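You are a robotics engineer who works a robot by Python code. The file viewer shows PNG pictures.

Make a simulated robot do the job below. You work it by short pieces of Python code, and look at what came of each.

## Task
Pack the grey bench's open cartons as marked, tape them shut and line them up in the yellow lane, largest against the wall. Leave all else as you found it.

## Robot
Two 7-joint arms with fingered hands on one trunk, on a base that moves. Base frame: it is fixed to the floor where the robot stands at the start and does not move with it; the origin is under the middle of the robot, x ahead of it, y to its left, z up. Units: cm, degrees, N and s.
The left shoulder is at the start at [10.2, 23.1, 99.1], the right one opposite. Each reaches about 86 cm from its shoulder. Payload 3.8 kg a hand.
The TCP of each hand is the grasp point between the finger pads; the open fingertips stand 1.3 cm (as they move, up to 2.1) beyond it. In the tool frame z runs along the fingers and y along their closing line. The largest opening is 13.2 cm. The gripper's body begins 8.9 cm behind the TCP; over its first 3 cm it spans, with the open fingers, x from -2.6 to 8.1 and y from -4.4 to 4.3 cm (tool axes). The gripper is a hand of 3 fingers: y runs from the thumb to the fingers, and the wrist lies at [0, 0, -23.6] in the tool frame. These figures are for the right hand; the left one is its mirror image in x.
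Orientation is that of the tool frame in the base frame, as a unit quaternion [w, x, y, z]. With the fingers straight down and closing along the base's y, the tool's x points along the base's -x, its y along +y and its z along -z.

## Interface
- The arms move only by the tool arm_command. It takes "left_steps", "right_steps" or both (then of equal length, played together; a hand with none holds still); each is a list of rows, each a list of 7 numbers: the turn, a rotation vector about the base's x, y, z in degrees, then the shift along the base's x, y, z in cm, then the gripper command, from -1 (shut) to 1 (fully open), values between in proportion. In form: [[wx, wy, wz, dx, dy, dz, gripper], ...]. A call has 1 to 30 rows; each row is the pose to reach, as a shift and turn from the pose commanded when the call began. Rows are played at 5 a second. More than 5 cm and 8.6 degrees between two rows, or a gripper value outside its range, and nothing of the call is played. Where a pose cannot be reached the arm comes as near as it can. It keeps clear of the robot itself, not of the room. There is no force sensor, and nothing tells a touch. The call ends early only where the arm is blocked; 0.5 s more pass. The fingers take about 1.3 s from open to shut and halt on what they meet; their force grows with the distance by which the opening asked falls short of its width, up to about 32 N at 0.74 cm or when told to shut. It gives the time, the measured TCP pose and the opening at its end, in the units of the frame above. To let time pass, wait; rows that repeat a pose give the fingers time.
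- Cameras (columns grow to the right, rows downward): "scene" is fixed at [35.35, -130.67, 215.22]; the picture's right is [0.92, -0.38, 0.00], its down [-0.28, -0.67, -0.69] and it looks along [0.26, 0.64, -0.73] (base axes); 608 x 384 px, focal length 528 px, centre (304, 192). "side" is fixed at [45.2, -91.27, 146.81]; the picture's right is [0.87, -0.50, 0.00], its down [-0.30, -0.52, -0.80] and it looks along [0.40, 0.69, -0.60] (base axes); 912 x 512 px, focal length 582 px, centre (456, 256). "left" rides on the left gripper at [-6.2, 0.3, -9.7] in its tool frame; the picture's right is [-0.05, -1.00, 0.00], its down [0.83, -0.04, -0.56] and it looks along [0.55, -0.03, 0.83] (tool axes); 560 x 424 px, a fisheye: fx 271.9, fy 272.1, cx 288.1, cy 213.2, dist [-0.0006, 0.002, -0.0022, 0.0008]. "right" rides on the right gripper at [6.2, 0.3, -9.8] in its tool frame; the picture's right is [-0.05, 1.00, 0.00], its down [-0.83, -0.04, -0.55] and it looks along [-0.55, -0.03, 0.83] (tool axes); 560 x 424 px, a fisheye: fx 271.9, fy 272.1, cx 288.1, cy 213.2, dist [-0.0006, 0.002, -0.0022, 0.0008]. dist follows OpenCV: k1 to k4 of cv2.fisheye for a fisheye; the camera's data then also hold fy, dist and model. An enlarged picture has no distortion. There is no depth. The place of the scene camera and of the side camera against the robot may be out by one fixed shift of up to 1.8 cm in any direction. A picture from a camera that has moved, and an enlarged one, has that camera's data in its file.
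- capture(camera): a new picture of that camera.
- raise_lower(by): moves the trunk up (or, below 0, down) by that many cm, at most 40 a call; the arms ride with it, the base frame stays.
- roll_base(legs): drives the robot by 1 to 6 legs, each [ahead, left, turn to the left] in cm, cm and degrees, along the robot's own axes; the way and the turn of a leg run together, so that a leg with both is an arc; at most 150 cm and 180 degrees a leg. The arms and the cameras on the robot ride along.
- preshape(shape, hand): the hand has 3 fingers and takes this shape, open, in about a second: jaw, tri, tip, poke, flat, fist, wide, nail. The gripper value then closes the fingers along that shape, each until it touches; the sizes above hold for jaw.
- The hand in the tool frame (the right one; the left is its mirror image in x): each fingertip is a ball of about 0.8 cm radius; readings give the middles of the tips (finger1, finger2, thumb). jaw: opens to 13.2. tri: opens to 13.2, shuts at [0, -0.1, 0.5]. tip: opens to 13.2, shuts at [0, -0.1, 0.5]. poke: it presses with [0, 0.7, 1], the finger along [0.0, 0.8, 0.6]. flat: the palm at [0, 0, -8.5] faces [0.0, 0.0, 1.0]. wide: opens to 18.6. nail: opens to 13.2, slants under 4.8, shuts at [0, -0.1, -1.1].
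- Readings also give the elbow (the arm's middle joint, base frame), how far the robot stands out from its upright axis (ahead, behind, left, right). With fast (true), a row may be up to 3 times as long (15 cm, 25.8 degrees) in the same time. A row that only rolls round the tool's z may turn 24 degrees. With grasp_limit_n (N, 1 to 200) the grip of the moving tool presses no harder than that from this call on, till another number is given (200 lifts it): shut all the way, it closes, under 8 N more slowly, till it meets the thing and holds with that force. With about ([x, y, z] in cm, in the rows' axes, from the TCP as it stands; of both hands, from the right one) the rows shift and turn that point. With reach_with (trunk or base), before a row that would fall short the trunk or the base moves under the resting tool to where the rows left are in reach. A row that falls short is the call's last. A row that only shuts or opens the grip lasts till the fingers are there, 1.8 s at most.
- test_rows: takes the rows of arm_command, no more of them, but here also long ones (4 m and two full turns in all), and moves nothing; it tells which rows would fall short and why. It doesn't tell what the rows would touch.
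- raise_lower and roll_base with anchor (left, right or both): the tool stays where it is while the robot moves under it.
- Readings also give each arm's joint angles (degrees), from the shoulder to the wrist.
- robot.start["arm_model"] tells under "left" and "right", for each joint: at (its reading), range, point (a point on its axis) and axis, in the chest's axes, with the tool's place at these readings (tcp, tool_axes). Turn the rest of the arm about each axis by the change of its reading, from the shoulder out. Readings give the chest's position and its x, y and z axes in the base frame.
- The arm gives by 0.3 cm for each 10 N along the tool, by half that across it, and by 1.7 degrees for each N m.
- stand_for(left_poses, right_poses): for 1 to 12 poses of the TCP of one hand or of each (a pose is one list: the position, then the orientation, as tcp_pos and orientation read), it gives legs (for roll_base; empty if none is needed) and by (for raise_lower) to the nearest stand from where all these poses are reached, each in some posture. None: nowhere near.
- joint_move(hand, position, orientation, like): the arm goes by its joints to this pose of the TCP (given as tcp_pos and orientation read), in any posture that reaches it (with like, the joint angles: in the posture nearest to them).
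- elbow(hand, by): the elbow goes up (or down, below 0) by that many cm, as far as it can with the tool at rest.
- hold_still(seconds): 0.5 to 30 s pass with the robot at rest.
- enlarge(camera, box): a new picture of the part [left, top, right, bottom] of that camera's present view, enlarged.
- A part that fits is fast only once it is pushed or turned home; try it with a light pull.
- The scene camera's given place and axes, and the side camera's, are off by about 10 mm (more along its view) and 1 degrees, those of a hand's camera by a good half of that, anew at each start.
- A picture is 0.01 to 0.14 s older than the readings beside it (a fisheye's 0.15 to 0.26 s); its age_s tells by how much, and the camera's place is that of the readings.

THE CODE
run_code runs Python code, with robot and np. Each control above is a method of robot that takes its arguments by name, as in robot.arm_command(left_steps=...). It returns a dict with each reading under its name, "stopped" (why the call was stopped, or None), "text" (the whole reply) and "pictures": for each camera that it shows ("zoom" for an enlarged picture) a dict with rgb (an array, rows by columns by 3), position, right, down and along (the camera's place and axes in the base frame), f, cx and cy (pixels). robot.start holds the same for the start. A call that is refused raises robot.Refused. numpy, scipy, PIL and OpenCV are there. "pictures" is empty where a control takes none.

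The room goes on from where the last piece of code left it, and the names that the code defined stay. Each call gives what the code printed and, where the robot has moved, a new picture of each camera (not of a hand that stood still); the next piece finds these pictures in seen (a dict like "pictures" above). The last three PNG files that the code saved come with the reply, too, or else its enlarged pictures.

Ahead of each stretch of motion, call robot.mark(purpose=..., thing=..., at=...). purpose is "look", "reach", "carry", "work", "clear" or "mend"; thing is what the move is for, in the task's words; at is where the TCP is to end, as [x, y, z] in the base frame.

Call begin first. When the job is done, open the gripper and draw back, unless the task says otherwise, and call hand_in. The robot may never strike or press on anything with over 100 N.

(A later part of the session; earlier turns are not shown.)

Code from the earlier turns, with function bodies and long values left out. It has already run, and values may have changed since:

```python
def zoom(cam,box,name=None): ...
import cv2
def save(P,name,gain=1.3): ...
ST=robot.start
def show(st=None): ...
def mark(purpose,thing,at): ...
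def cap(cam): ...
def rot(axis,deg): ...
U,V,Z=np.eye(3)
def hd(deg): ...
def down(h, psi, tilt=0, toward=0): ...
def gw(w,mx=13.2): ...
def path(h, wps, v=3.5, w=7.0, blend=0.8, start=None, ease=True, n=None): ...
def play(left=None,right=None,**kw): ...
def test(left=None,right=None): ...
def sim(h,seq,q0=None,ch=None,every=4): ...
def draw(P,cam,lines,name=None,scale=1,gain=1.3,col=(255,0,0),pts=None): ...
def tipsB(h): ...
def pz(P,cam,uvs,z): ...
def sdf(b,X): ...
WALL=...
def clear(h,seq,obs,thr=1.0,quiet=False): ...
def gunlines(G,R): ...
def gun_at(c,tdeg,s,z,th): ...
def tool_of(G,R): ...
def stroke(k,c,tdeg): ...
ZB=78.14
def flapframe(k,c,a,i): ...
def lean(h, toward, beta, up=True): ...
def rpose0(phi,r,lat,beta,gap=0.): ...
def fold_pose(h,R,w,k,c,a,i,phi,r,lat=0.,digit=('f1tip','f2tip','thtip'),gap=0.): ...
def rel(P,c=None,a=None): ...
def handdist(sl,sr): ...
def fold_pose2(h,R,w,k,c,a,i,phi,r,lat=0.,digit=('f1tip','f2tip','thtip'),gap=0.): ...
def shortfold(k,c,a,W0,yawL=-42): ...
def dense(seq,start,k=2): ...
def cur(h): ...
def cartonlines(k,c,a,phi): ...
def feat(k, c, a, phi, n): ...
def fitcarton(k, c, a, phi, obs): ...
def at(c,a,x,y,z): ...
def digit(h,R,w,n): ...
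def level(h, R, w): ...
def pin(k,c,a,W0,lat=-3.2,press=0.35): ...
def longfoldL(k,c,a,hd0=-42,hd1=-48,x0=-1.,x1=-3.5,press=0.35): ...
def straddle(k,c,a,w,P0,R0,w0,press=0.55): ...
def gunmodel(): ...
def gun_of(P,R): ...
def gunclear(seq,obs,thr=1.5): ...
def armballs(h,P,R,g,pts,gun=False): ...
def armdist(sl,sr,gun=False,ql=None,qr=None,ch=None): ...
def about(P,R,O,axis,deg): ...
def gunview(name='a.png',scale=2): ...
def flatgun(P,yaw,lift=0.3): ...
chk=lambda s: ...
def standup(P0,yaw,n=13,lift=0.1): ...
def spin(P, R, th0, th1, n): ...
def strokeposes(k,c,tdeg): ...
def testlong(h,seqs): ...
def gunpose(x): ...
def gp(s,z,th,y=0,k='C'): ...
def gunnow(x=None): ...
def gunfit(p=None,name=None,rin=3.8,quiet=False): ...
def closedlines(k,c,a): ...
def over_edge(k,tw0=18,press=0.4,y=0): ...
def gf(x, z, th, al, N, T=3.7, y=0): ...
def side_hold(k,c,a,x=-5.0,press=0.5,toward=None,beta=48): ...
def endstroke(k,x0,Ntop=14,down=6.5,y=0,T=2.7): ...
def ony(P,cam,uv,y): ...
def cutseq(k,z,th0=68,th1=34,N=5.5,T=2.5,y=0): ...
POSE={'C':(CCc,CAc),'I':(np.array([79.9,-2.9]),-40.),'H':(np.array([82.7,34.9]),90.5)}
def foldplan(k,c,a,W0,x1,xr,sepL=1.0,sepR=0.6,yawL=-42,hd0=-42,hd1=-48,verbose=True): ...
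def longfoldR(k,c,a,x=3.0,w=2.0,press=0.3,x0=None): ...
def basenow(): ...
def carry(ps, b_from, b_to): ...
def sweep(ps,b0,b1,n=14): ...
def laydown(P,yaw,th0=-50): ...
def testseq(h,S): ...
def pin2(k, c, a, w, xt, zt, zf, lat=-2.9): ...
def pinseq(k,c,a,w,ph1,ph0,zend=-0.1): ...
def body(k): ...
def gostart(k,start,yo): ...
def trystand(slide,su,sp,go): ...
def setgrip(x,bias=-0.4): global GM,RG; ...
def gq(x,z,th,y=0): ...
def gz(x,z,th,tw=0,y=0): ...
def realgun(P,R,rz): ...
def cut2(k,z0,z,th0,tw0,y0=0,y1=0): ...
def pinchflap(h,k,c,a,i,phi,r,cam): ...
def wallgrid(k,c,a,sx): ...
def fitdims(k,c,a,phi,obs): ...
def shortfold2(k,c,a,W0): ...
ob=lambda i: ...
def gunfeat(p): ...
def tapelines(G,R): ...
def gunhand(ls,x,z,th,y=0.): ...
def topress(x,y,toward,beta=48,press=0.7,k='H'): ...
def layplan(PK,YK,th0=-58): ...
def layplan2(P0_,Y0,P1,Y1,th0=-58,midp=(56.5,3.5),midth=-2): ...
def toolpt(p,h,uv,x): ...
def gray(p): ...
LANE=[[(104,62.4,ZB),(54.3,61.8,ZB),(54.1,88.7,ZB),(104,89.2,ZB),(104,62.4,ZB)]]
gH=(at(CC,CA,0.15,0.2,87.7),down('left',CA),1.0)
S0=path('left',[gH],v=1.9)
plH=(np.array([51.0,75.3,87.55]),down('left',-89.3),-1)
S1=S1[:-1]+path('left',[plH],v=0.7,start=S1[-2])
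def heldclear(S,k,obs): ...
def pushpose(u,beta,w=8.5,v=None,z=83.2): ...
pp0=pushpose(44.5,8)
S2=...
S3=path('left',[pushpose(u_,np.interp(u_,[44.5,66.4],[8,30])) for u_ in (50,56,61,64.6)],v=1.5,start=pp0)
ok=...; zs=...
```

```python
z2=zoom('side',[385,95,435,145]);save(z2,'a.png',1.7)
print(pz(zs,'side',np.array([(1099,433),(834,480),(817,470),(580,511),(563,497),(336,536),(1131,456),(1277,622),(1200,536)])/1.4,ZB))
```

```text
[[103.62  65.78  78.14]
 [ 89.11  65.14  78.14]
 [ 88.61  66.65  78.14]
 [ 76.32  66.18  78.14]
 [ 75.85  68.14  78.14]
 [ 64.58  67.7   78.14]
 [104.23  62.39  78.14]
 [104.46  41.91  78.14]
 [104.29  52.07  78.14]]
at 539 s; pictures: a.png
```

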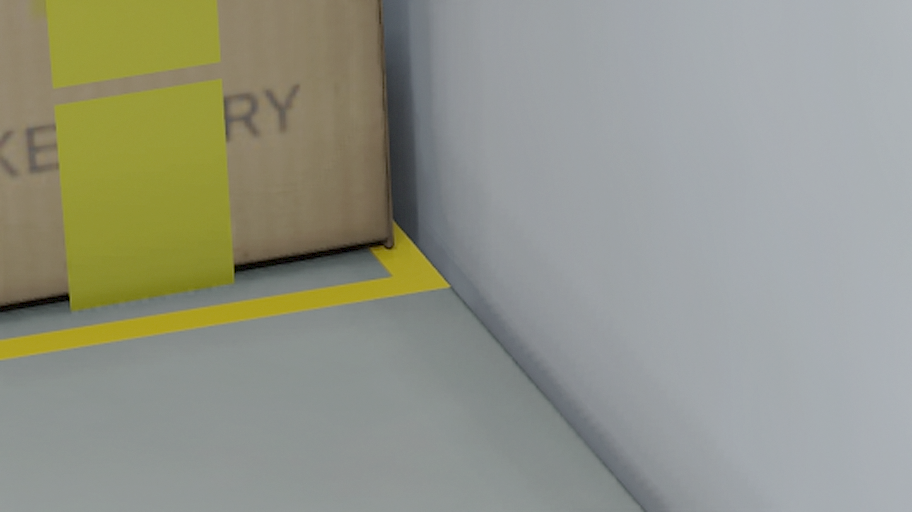

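```python
S=path('left',[pushpose(66.1,29.5)],v=0.5)
mark('work','row of cartons in the yellow lane',S[-1][0]);ok=play(left=S)
print([np.round(x,2) for x in tipsB('left')],ST['left_fingertips'])
zs=zoom('side',[235,45,425,150]);save(zs,'b.png',1.4);z2=zoom('side',[385,95,435,145]);save(z2,'a.png',1.7);zc=zoom('scene',[190,25,290,105]);save(zc,'c.png',1.5)
```

```text
left err [-0.33 -0.09 -0.  ] 0.5 w 8.62
[array([64.97, 80.58, 83.38]), array([62.8 , 80.28, 82.28]), array([65.07, 70.16, 83.  ])] [[-1.22, 5.1, 0.62], [1.23, 5.06, 0.52], [-0.04, -5.26, 0.38]]
at 540 s; pictures: scene, left, side, b.png, a.png, c.png
```

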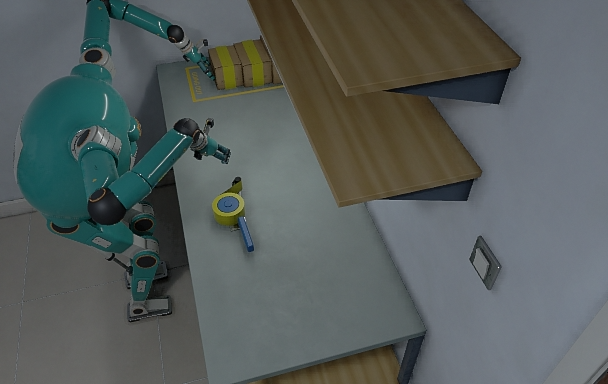

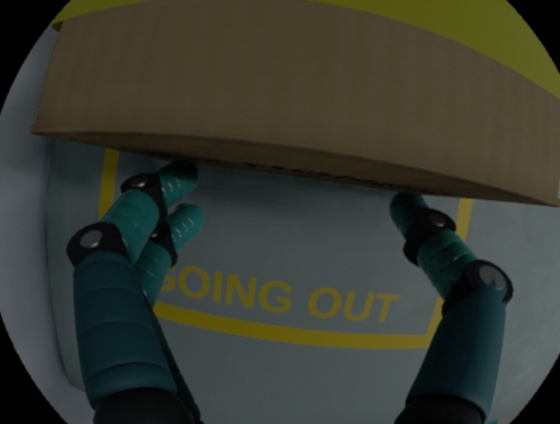

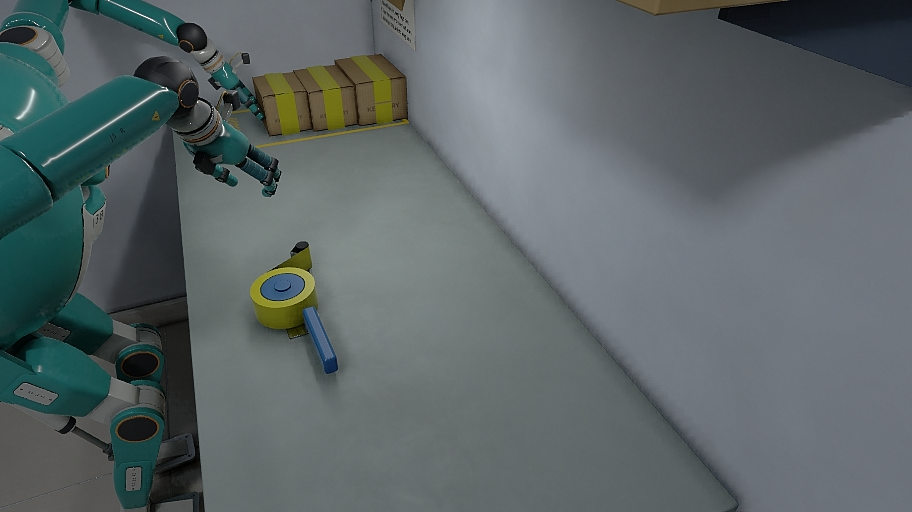

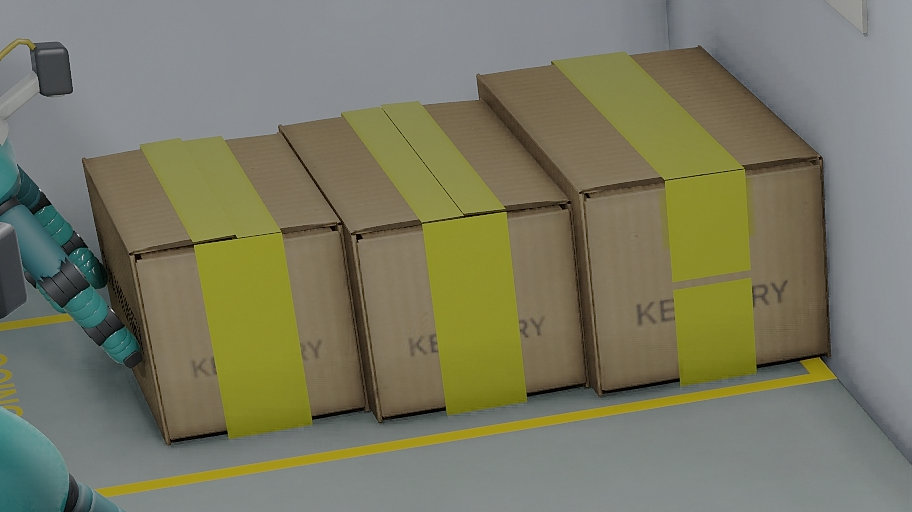

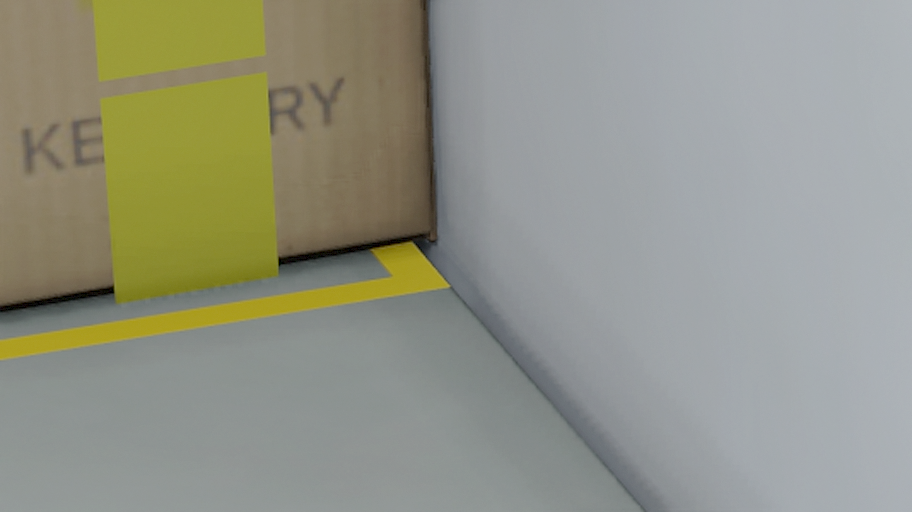

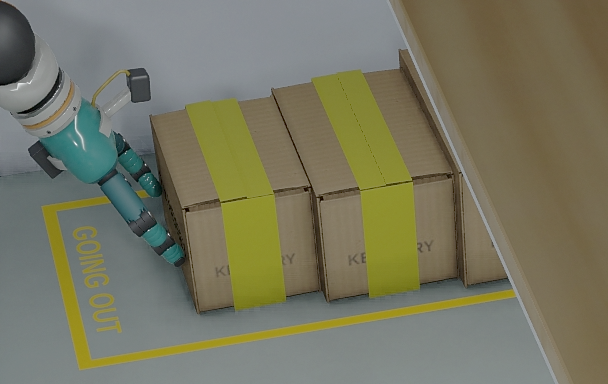

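```python
def edge(a,b,z,nm):
    p=pz(zs,'side',[a,b],z);d=p[0]-p[1];print(nm,np.round(p[:,:2],2).tolist(),'heading',round(float(np.degrees(np.arctan2(d[1],d[0]))),1))
edge((699,46),(823,157),90.6,'C far');edge((477,74),(582,193),90.6,'C near');edge((278,125),(354,234),89.6,'I near');edge((82,158),(133,253),89.45,'H near')
print(pz(zs,'side',[(831,355),(602,393),(587,384),(380,420),(367,409),(168,443)],ZB))
print(pz(zs,'side',[(836,377),(911,464),(98,497),(805,366),(815,374)],ZB))
```

```text
C far [[103.9, 86.75], [104.75, 64.92]] heading 92.2
C near [[89.53, 86.43], [90.29, 64.33]] heading 92.0
I near [[76.85, 84.54], [77.6, 65.43]] heading 92.2
H near [[65.27, 83.41], [65.96, 67.4]] heading 92.5
[[104.96  65.57  78.14]
 [ 90.58  65.29  78.14]
 [ 90.09  66.85  78.14]
 [ 77.67  66.35  78.14]
 [ 77.28  68.12  78.14]
 [ 65.87  67.7   78.14]]
[[104.18  62.41  78.14]
 [104.25  49.65  78.14]
 [ 61.29  62.15  78.14]
 [102.97  64.6   78.14]
 [103.16  63.28  78.14]]
at 540 s; pictures: none, as the robot has not moved
```

```python
P,R,g=cur('left');th=P+digit('left',R,8.5,'thtip')
Pn,Rn=about(P,R,th,Z,-1.7);Pn=Pn+hd(0.7)*0.3
S=dense([(Pn,Rn,g)],cur('left'),3)
mark('work','row of cartons in the yellow lane',Pn);ok=play(left=S)
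print([np.round(x,2) for x in tipsB('left')])
zs0=zs;zs=zoom('side',[235,45,425,150]);save(zs,'b.png',1.4);z2=zoom('side',[360,45,420,125]);save(z2,'a.png',1.7)
```

```text
left err [-0.58  0.06 -0.  ] 0.9 w 8.61
[array([65.18, 80.92, 83.42]), array([63.09, 80.48, 82.26]), array([65.13, 70.49, 83.02])]
at 541 s; pictures: scene, side, b.png, a.png
```

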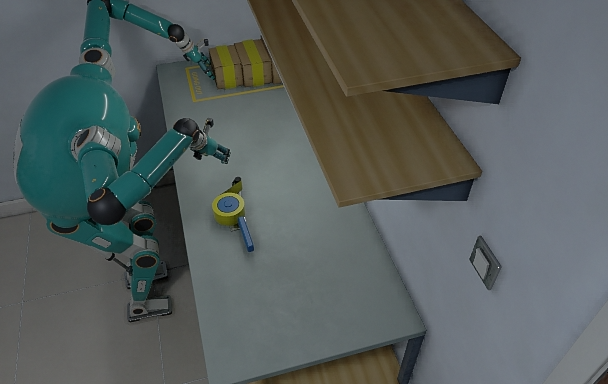

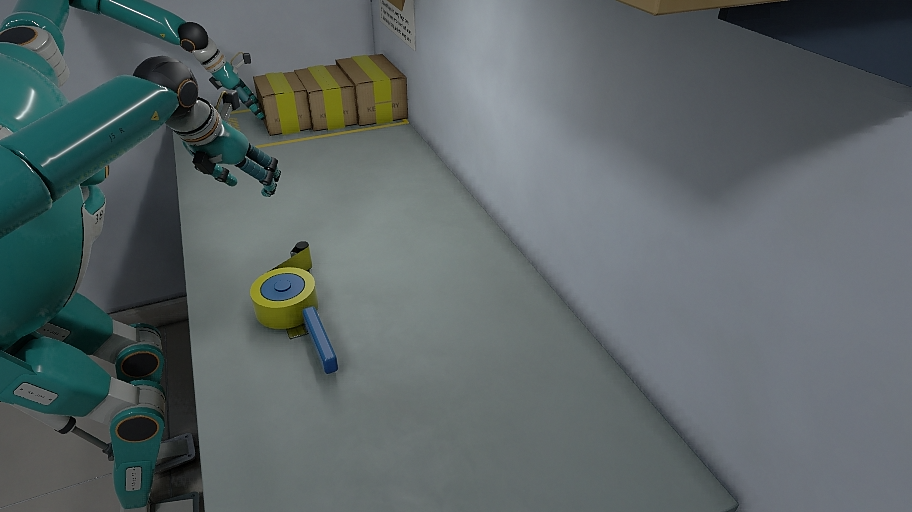

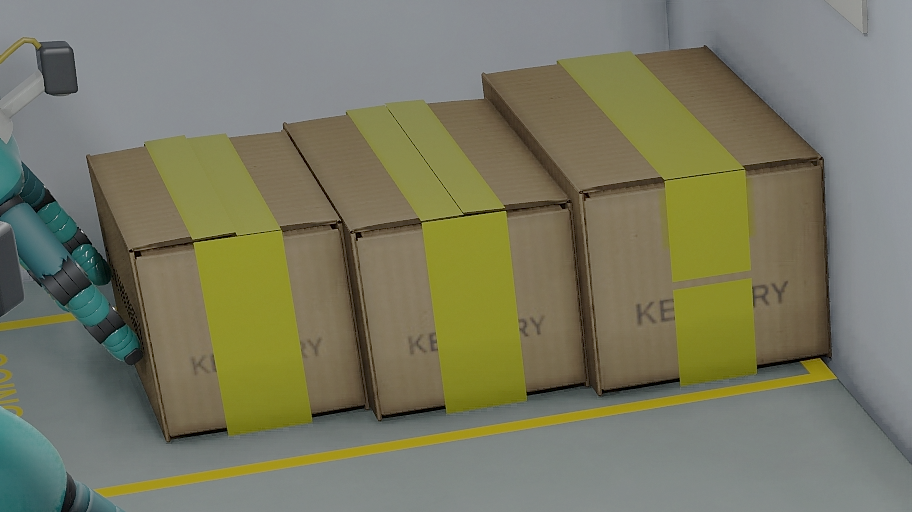

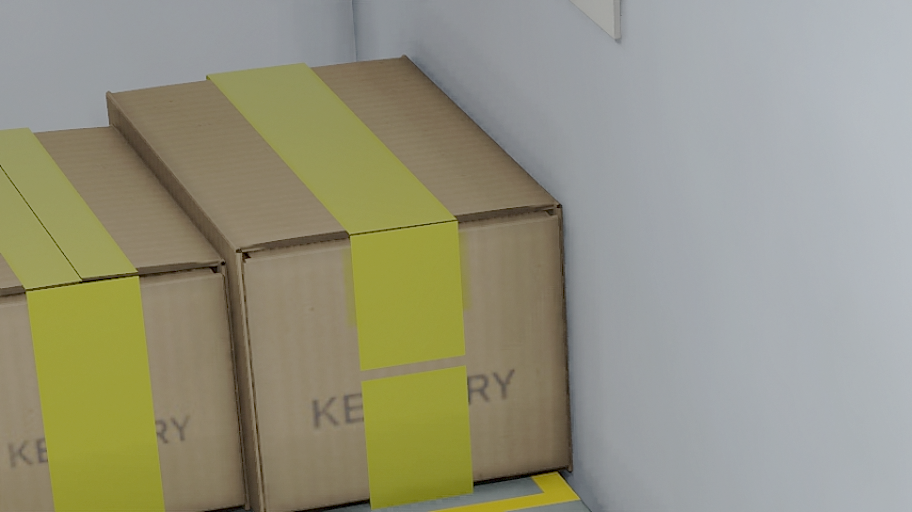

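```python
P,R,g=cur('left')
S=path('left',[(P-hd(0)*4.5+Z*0.8,None,None),(np.array([57.,72.,101.]),lean('left',3,38),1.0)],v=3.2,w=6,blend=0.8)
Pr,Rr,_=cur('right');SR=dense([(Pr,Rr,1.0)],cur('right'),6)
r=test(left=S,right=SR)
if 'every row' in r['text']:
    mark('clear','row of cartons in the yellow lane',S[-1][0]);ok=play(left=S,right=SR);show()
    Lp=cap('left');save(zoom('left',[130,0,450,230]),'a.png',1.6)
    zs=zoom('side',[225,45,425,155]);save(zs,'b.png',1.4)
    s0=robot.start['pictures']['scene']['rgb'];s1=cap('scene')['rgb']
    save(cv2.resize(np.vstack([s0,s1]),None,fx=1.6,fy=1.6,interpolation=cv2.INTER_CUBIC),'c.png',1.4)
```

```text
every row is in reach
left fingertips at the last pose, as now bent (base frame): [[66.2, 70.4, 101.4], [64.3, 70.3, 99.9], [64.6, 60.2, 100.7]]
right fingertips at the last pose, as now bent (base frame): [[59.7, -7.1, 101.4], [58.4, -8.7, 100.1], [54.3, -3.8, 100.8]]
left err [-0.   -0.09  0.07] 0.3 w 13.16
right err [-0.1  -0.04 -0.08] 0.2 w 13.2
left P [ 57.    71.91 101.07] x [-0.79 -0.04 -0.62] z [ 0.61  0.04 -0.79] w 13.16 q [127.9, 137.0, -89.6, 132.0, -89.2, 63.4, -61.8] elb [ 14.2   79.6  115.05]
right P [ 56.86   0.25 101.17] x [0.48 0.7  0.53] z [ 0.3   0.43 -0.85] w 13.2 q [154.9, 116.3, -111.5, 131.5, 115.1, -65.4, 78.7] elb [ 27.22 -28.95 116.91]
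base [15.4  25.68] 0.25 chest [ 19.32  25.76 108.27] [0.8953, -0.0922, -0.4357] trunk [-38.5, 9.6] t 543.4 out [49.4, 28.0, 61.0, 62.1]
at 543 s; pictures: scene, right, left, side, a.png, b.png, c.png
```

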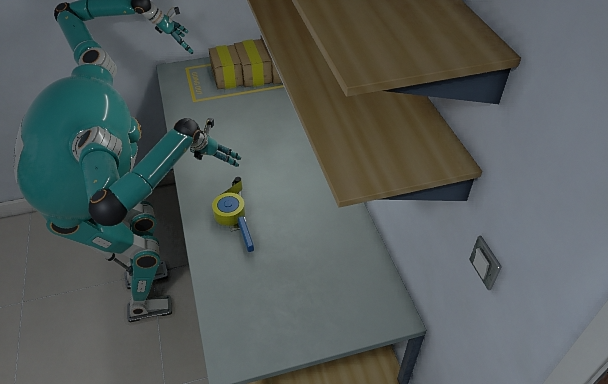

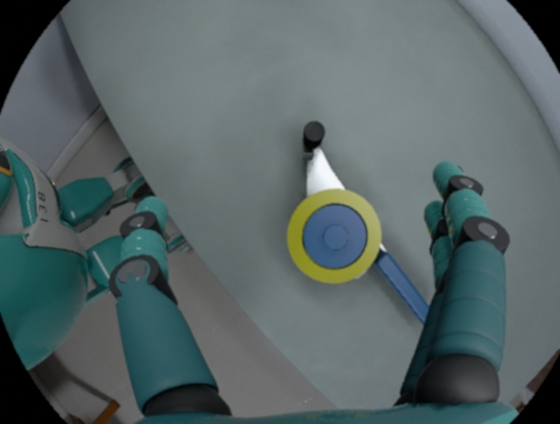

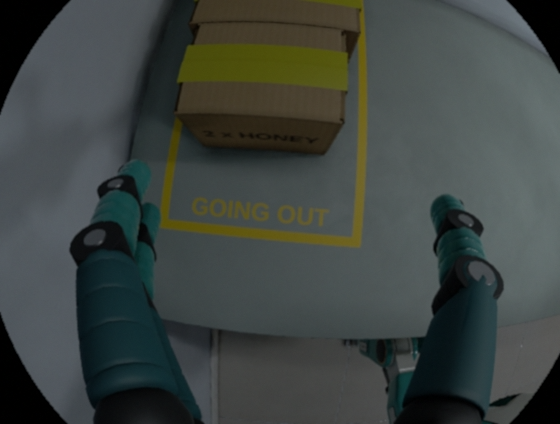

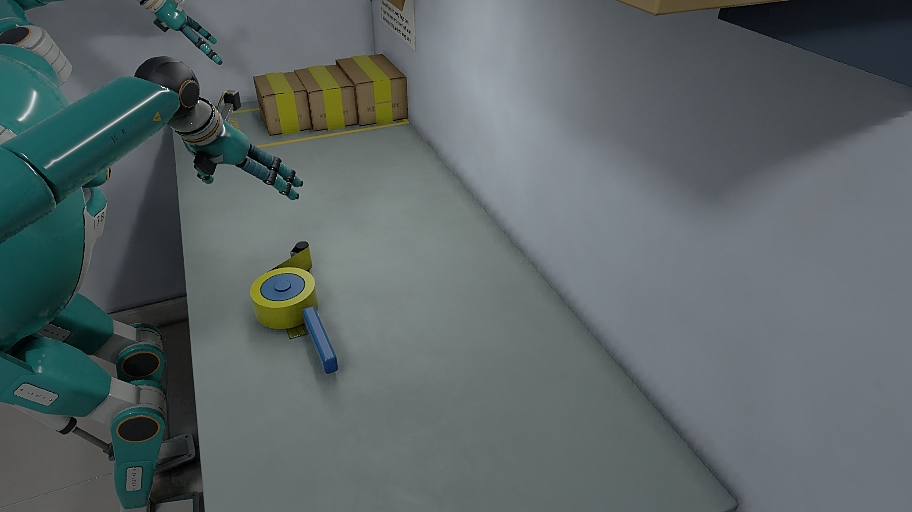

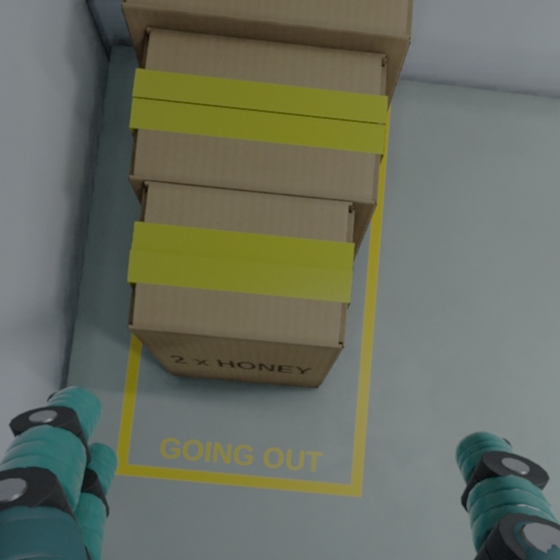

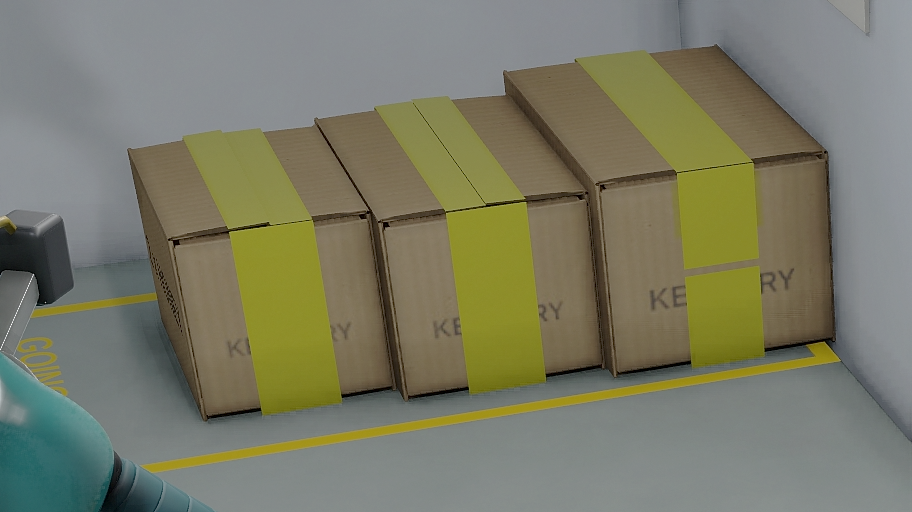

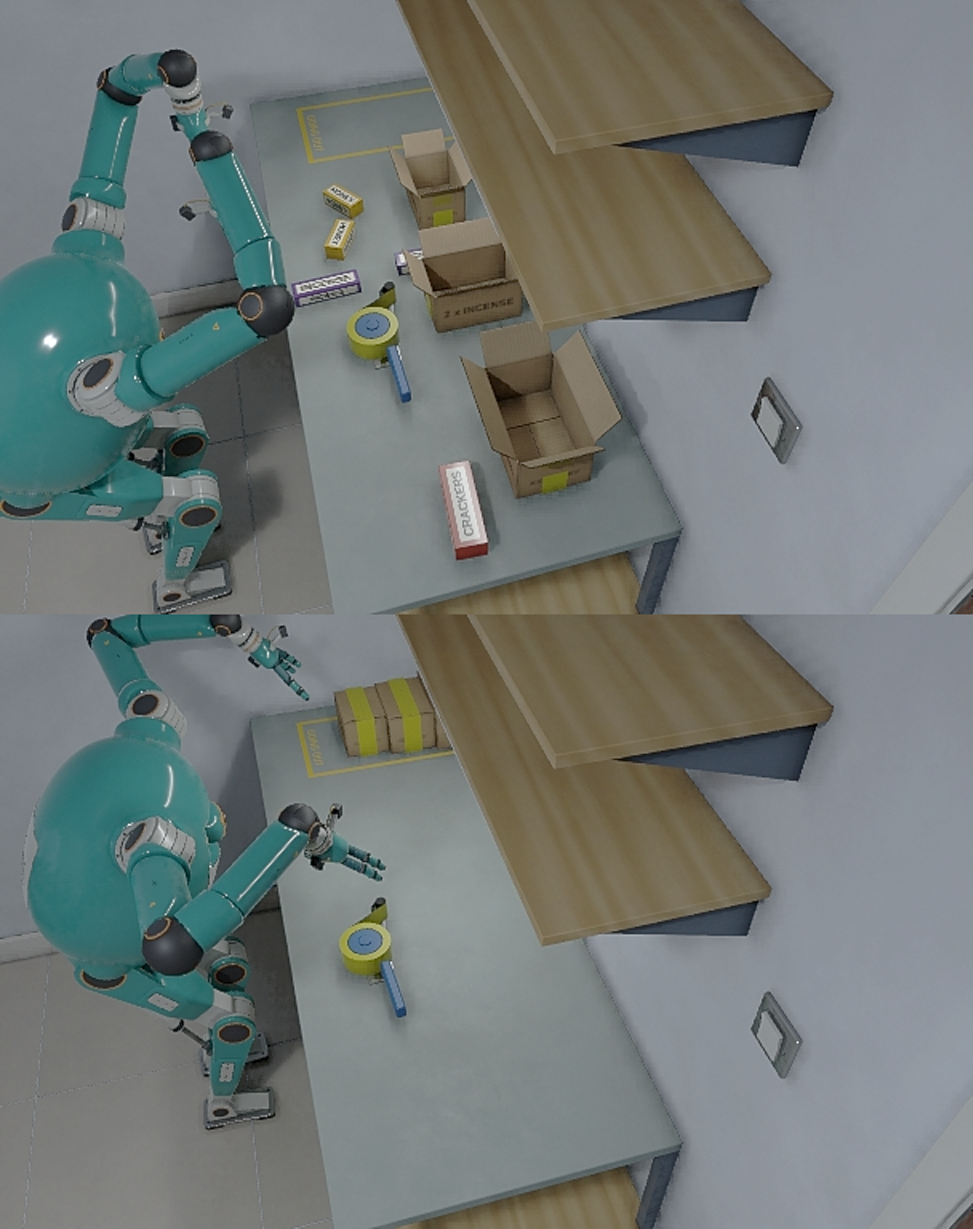

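Request:
hand_in()

```text
Handed in.
```

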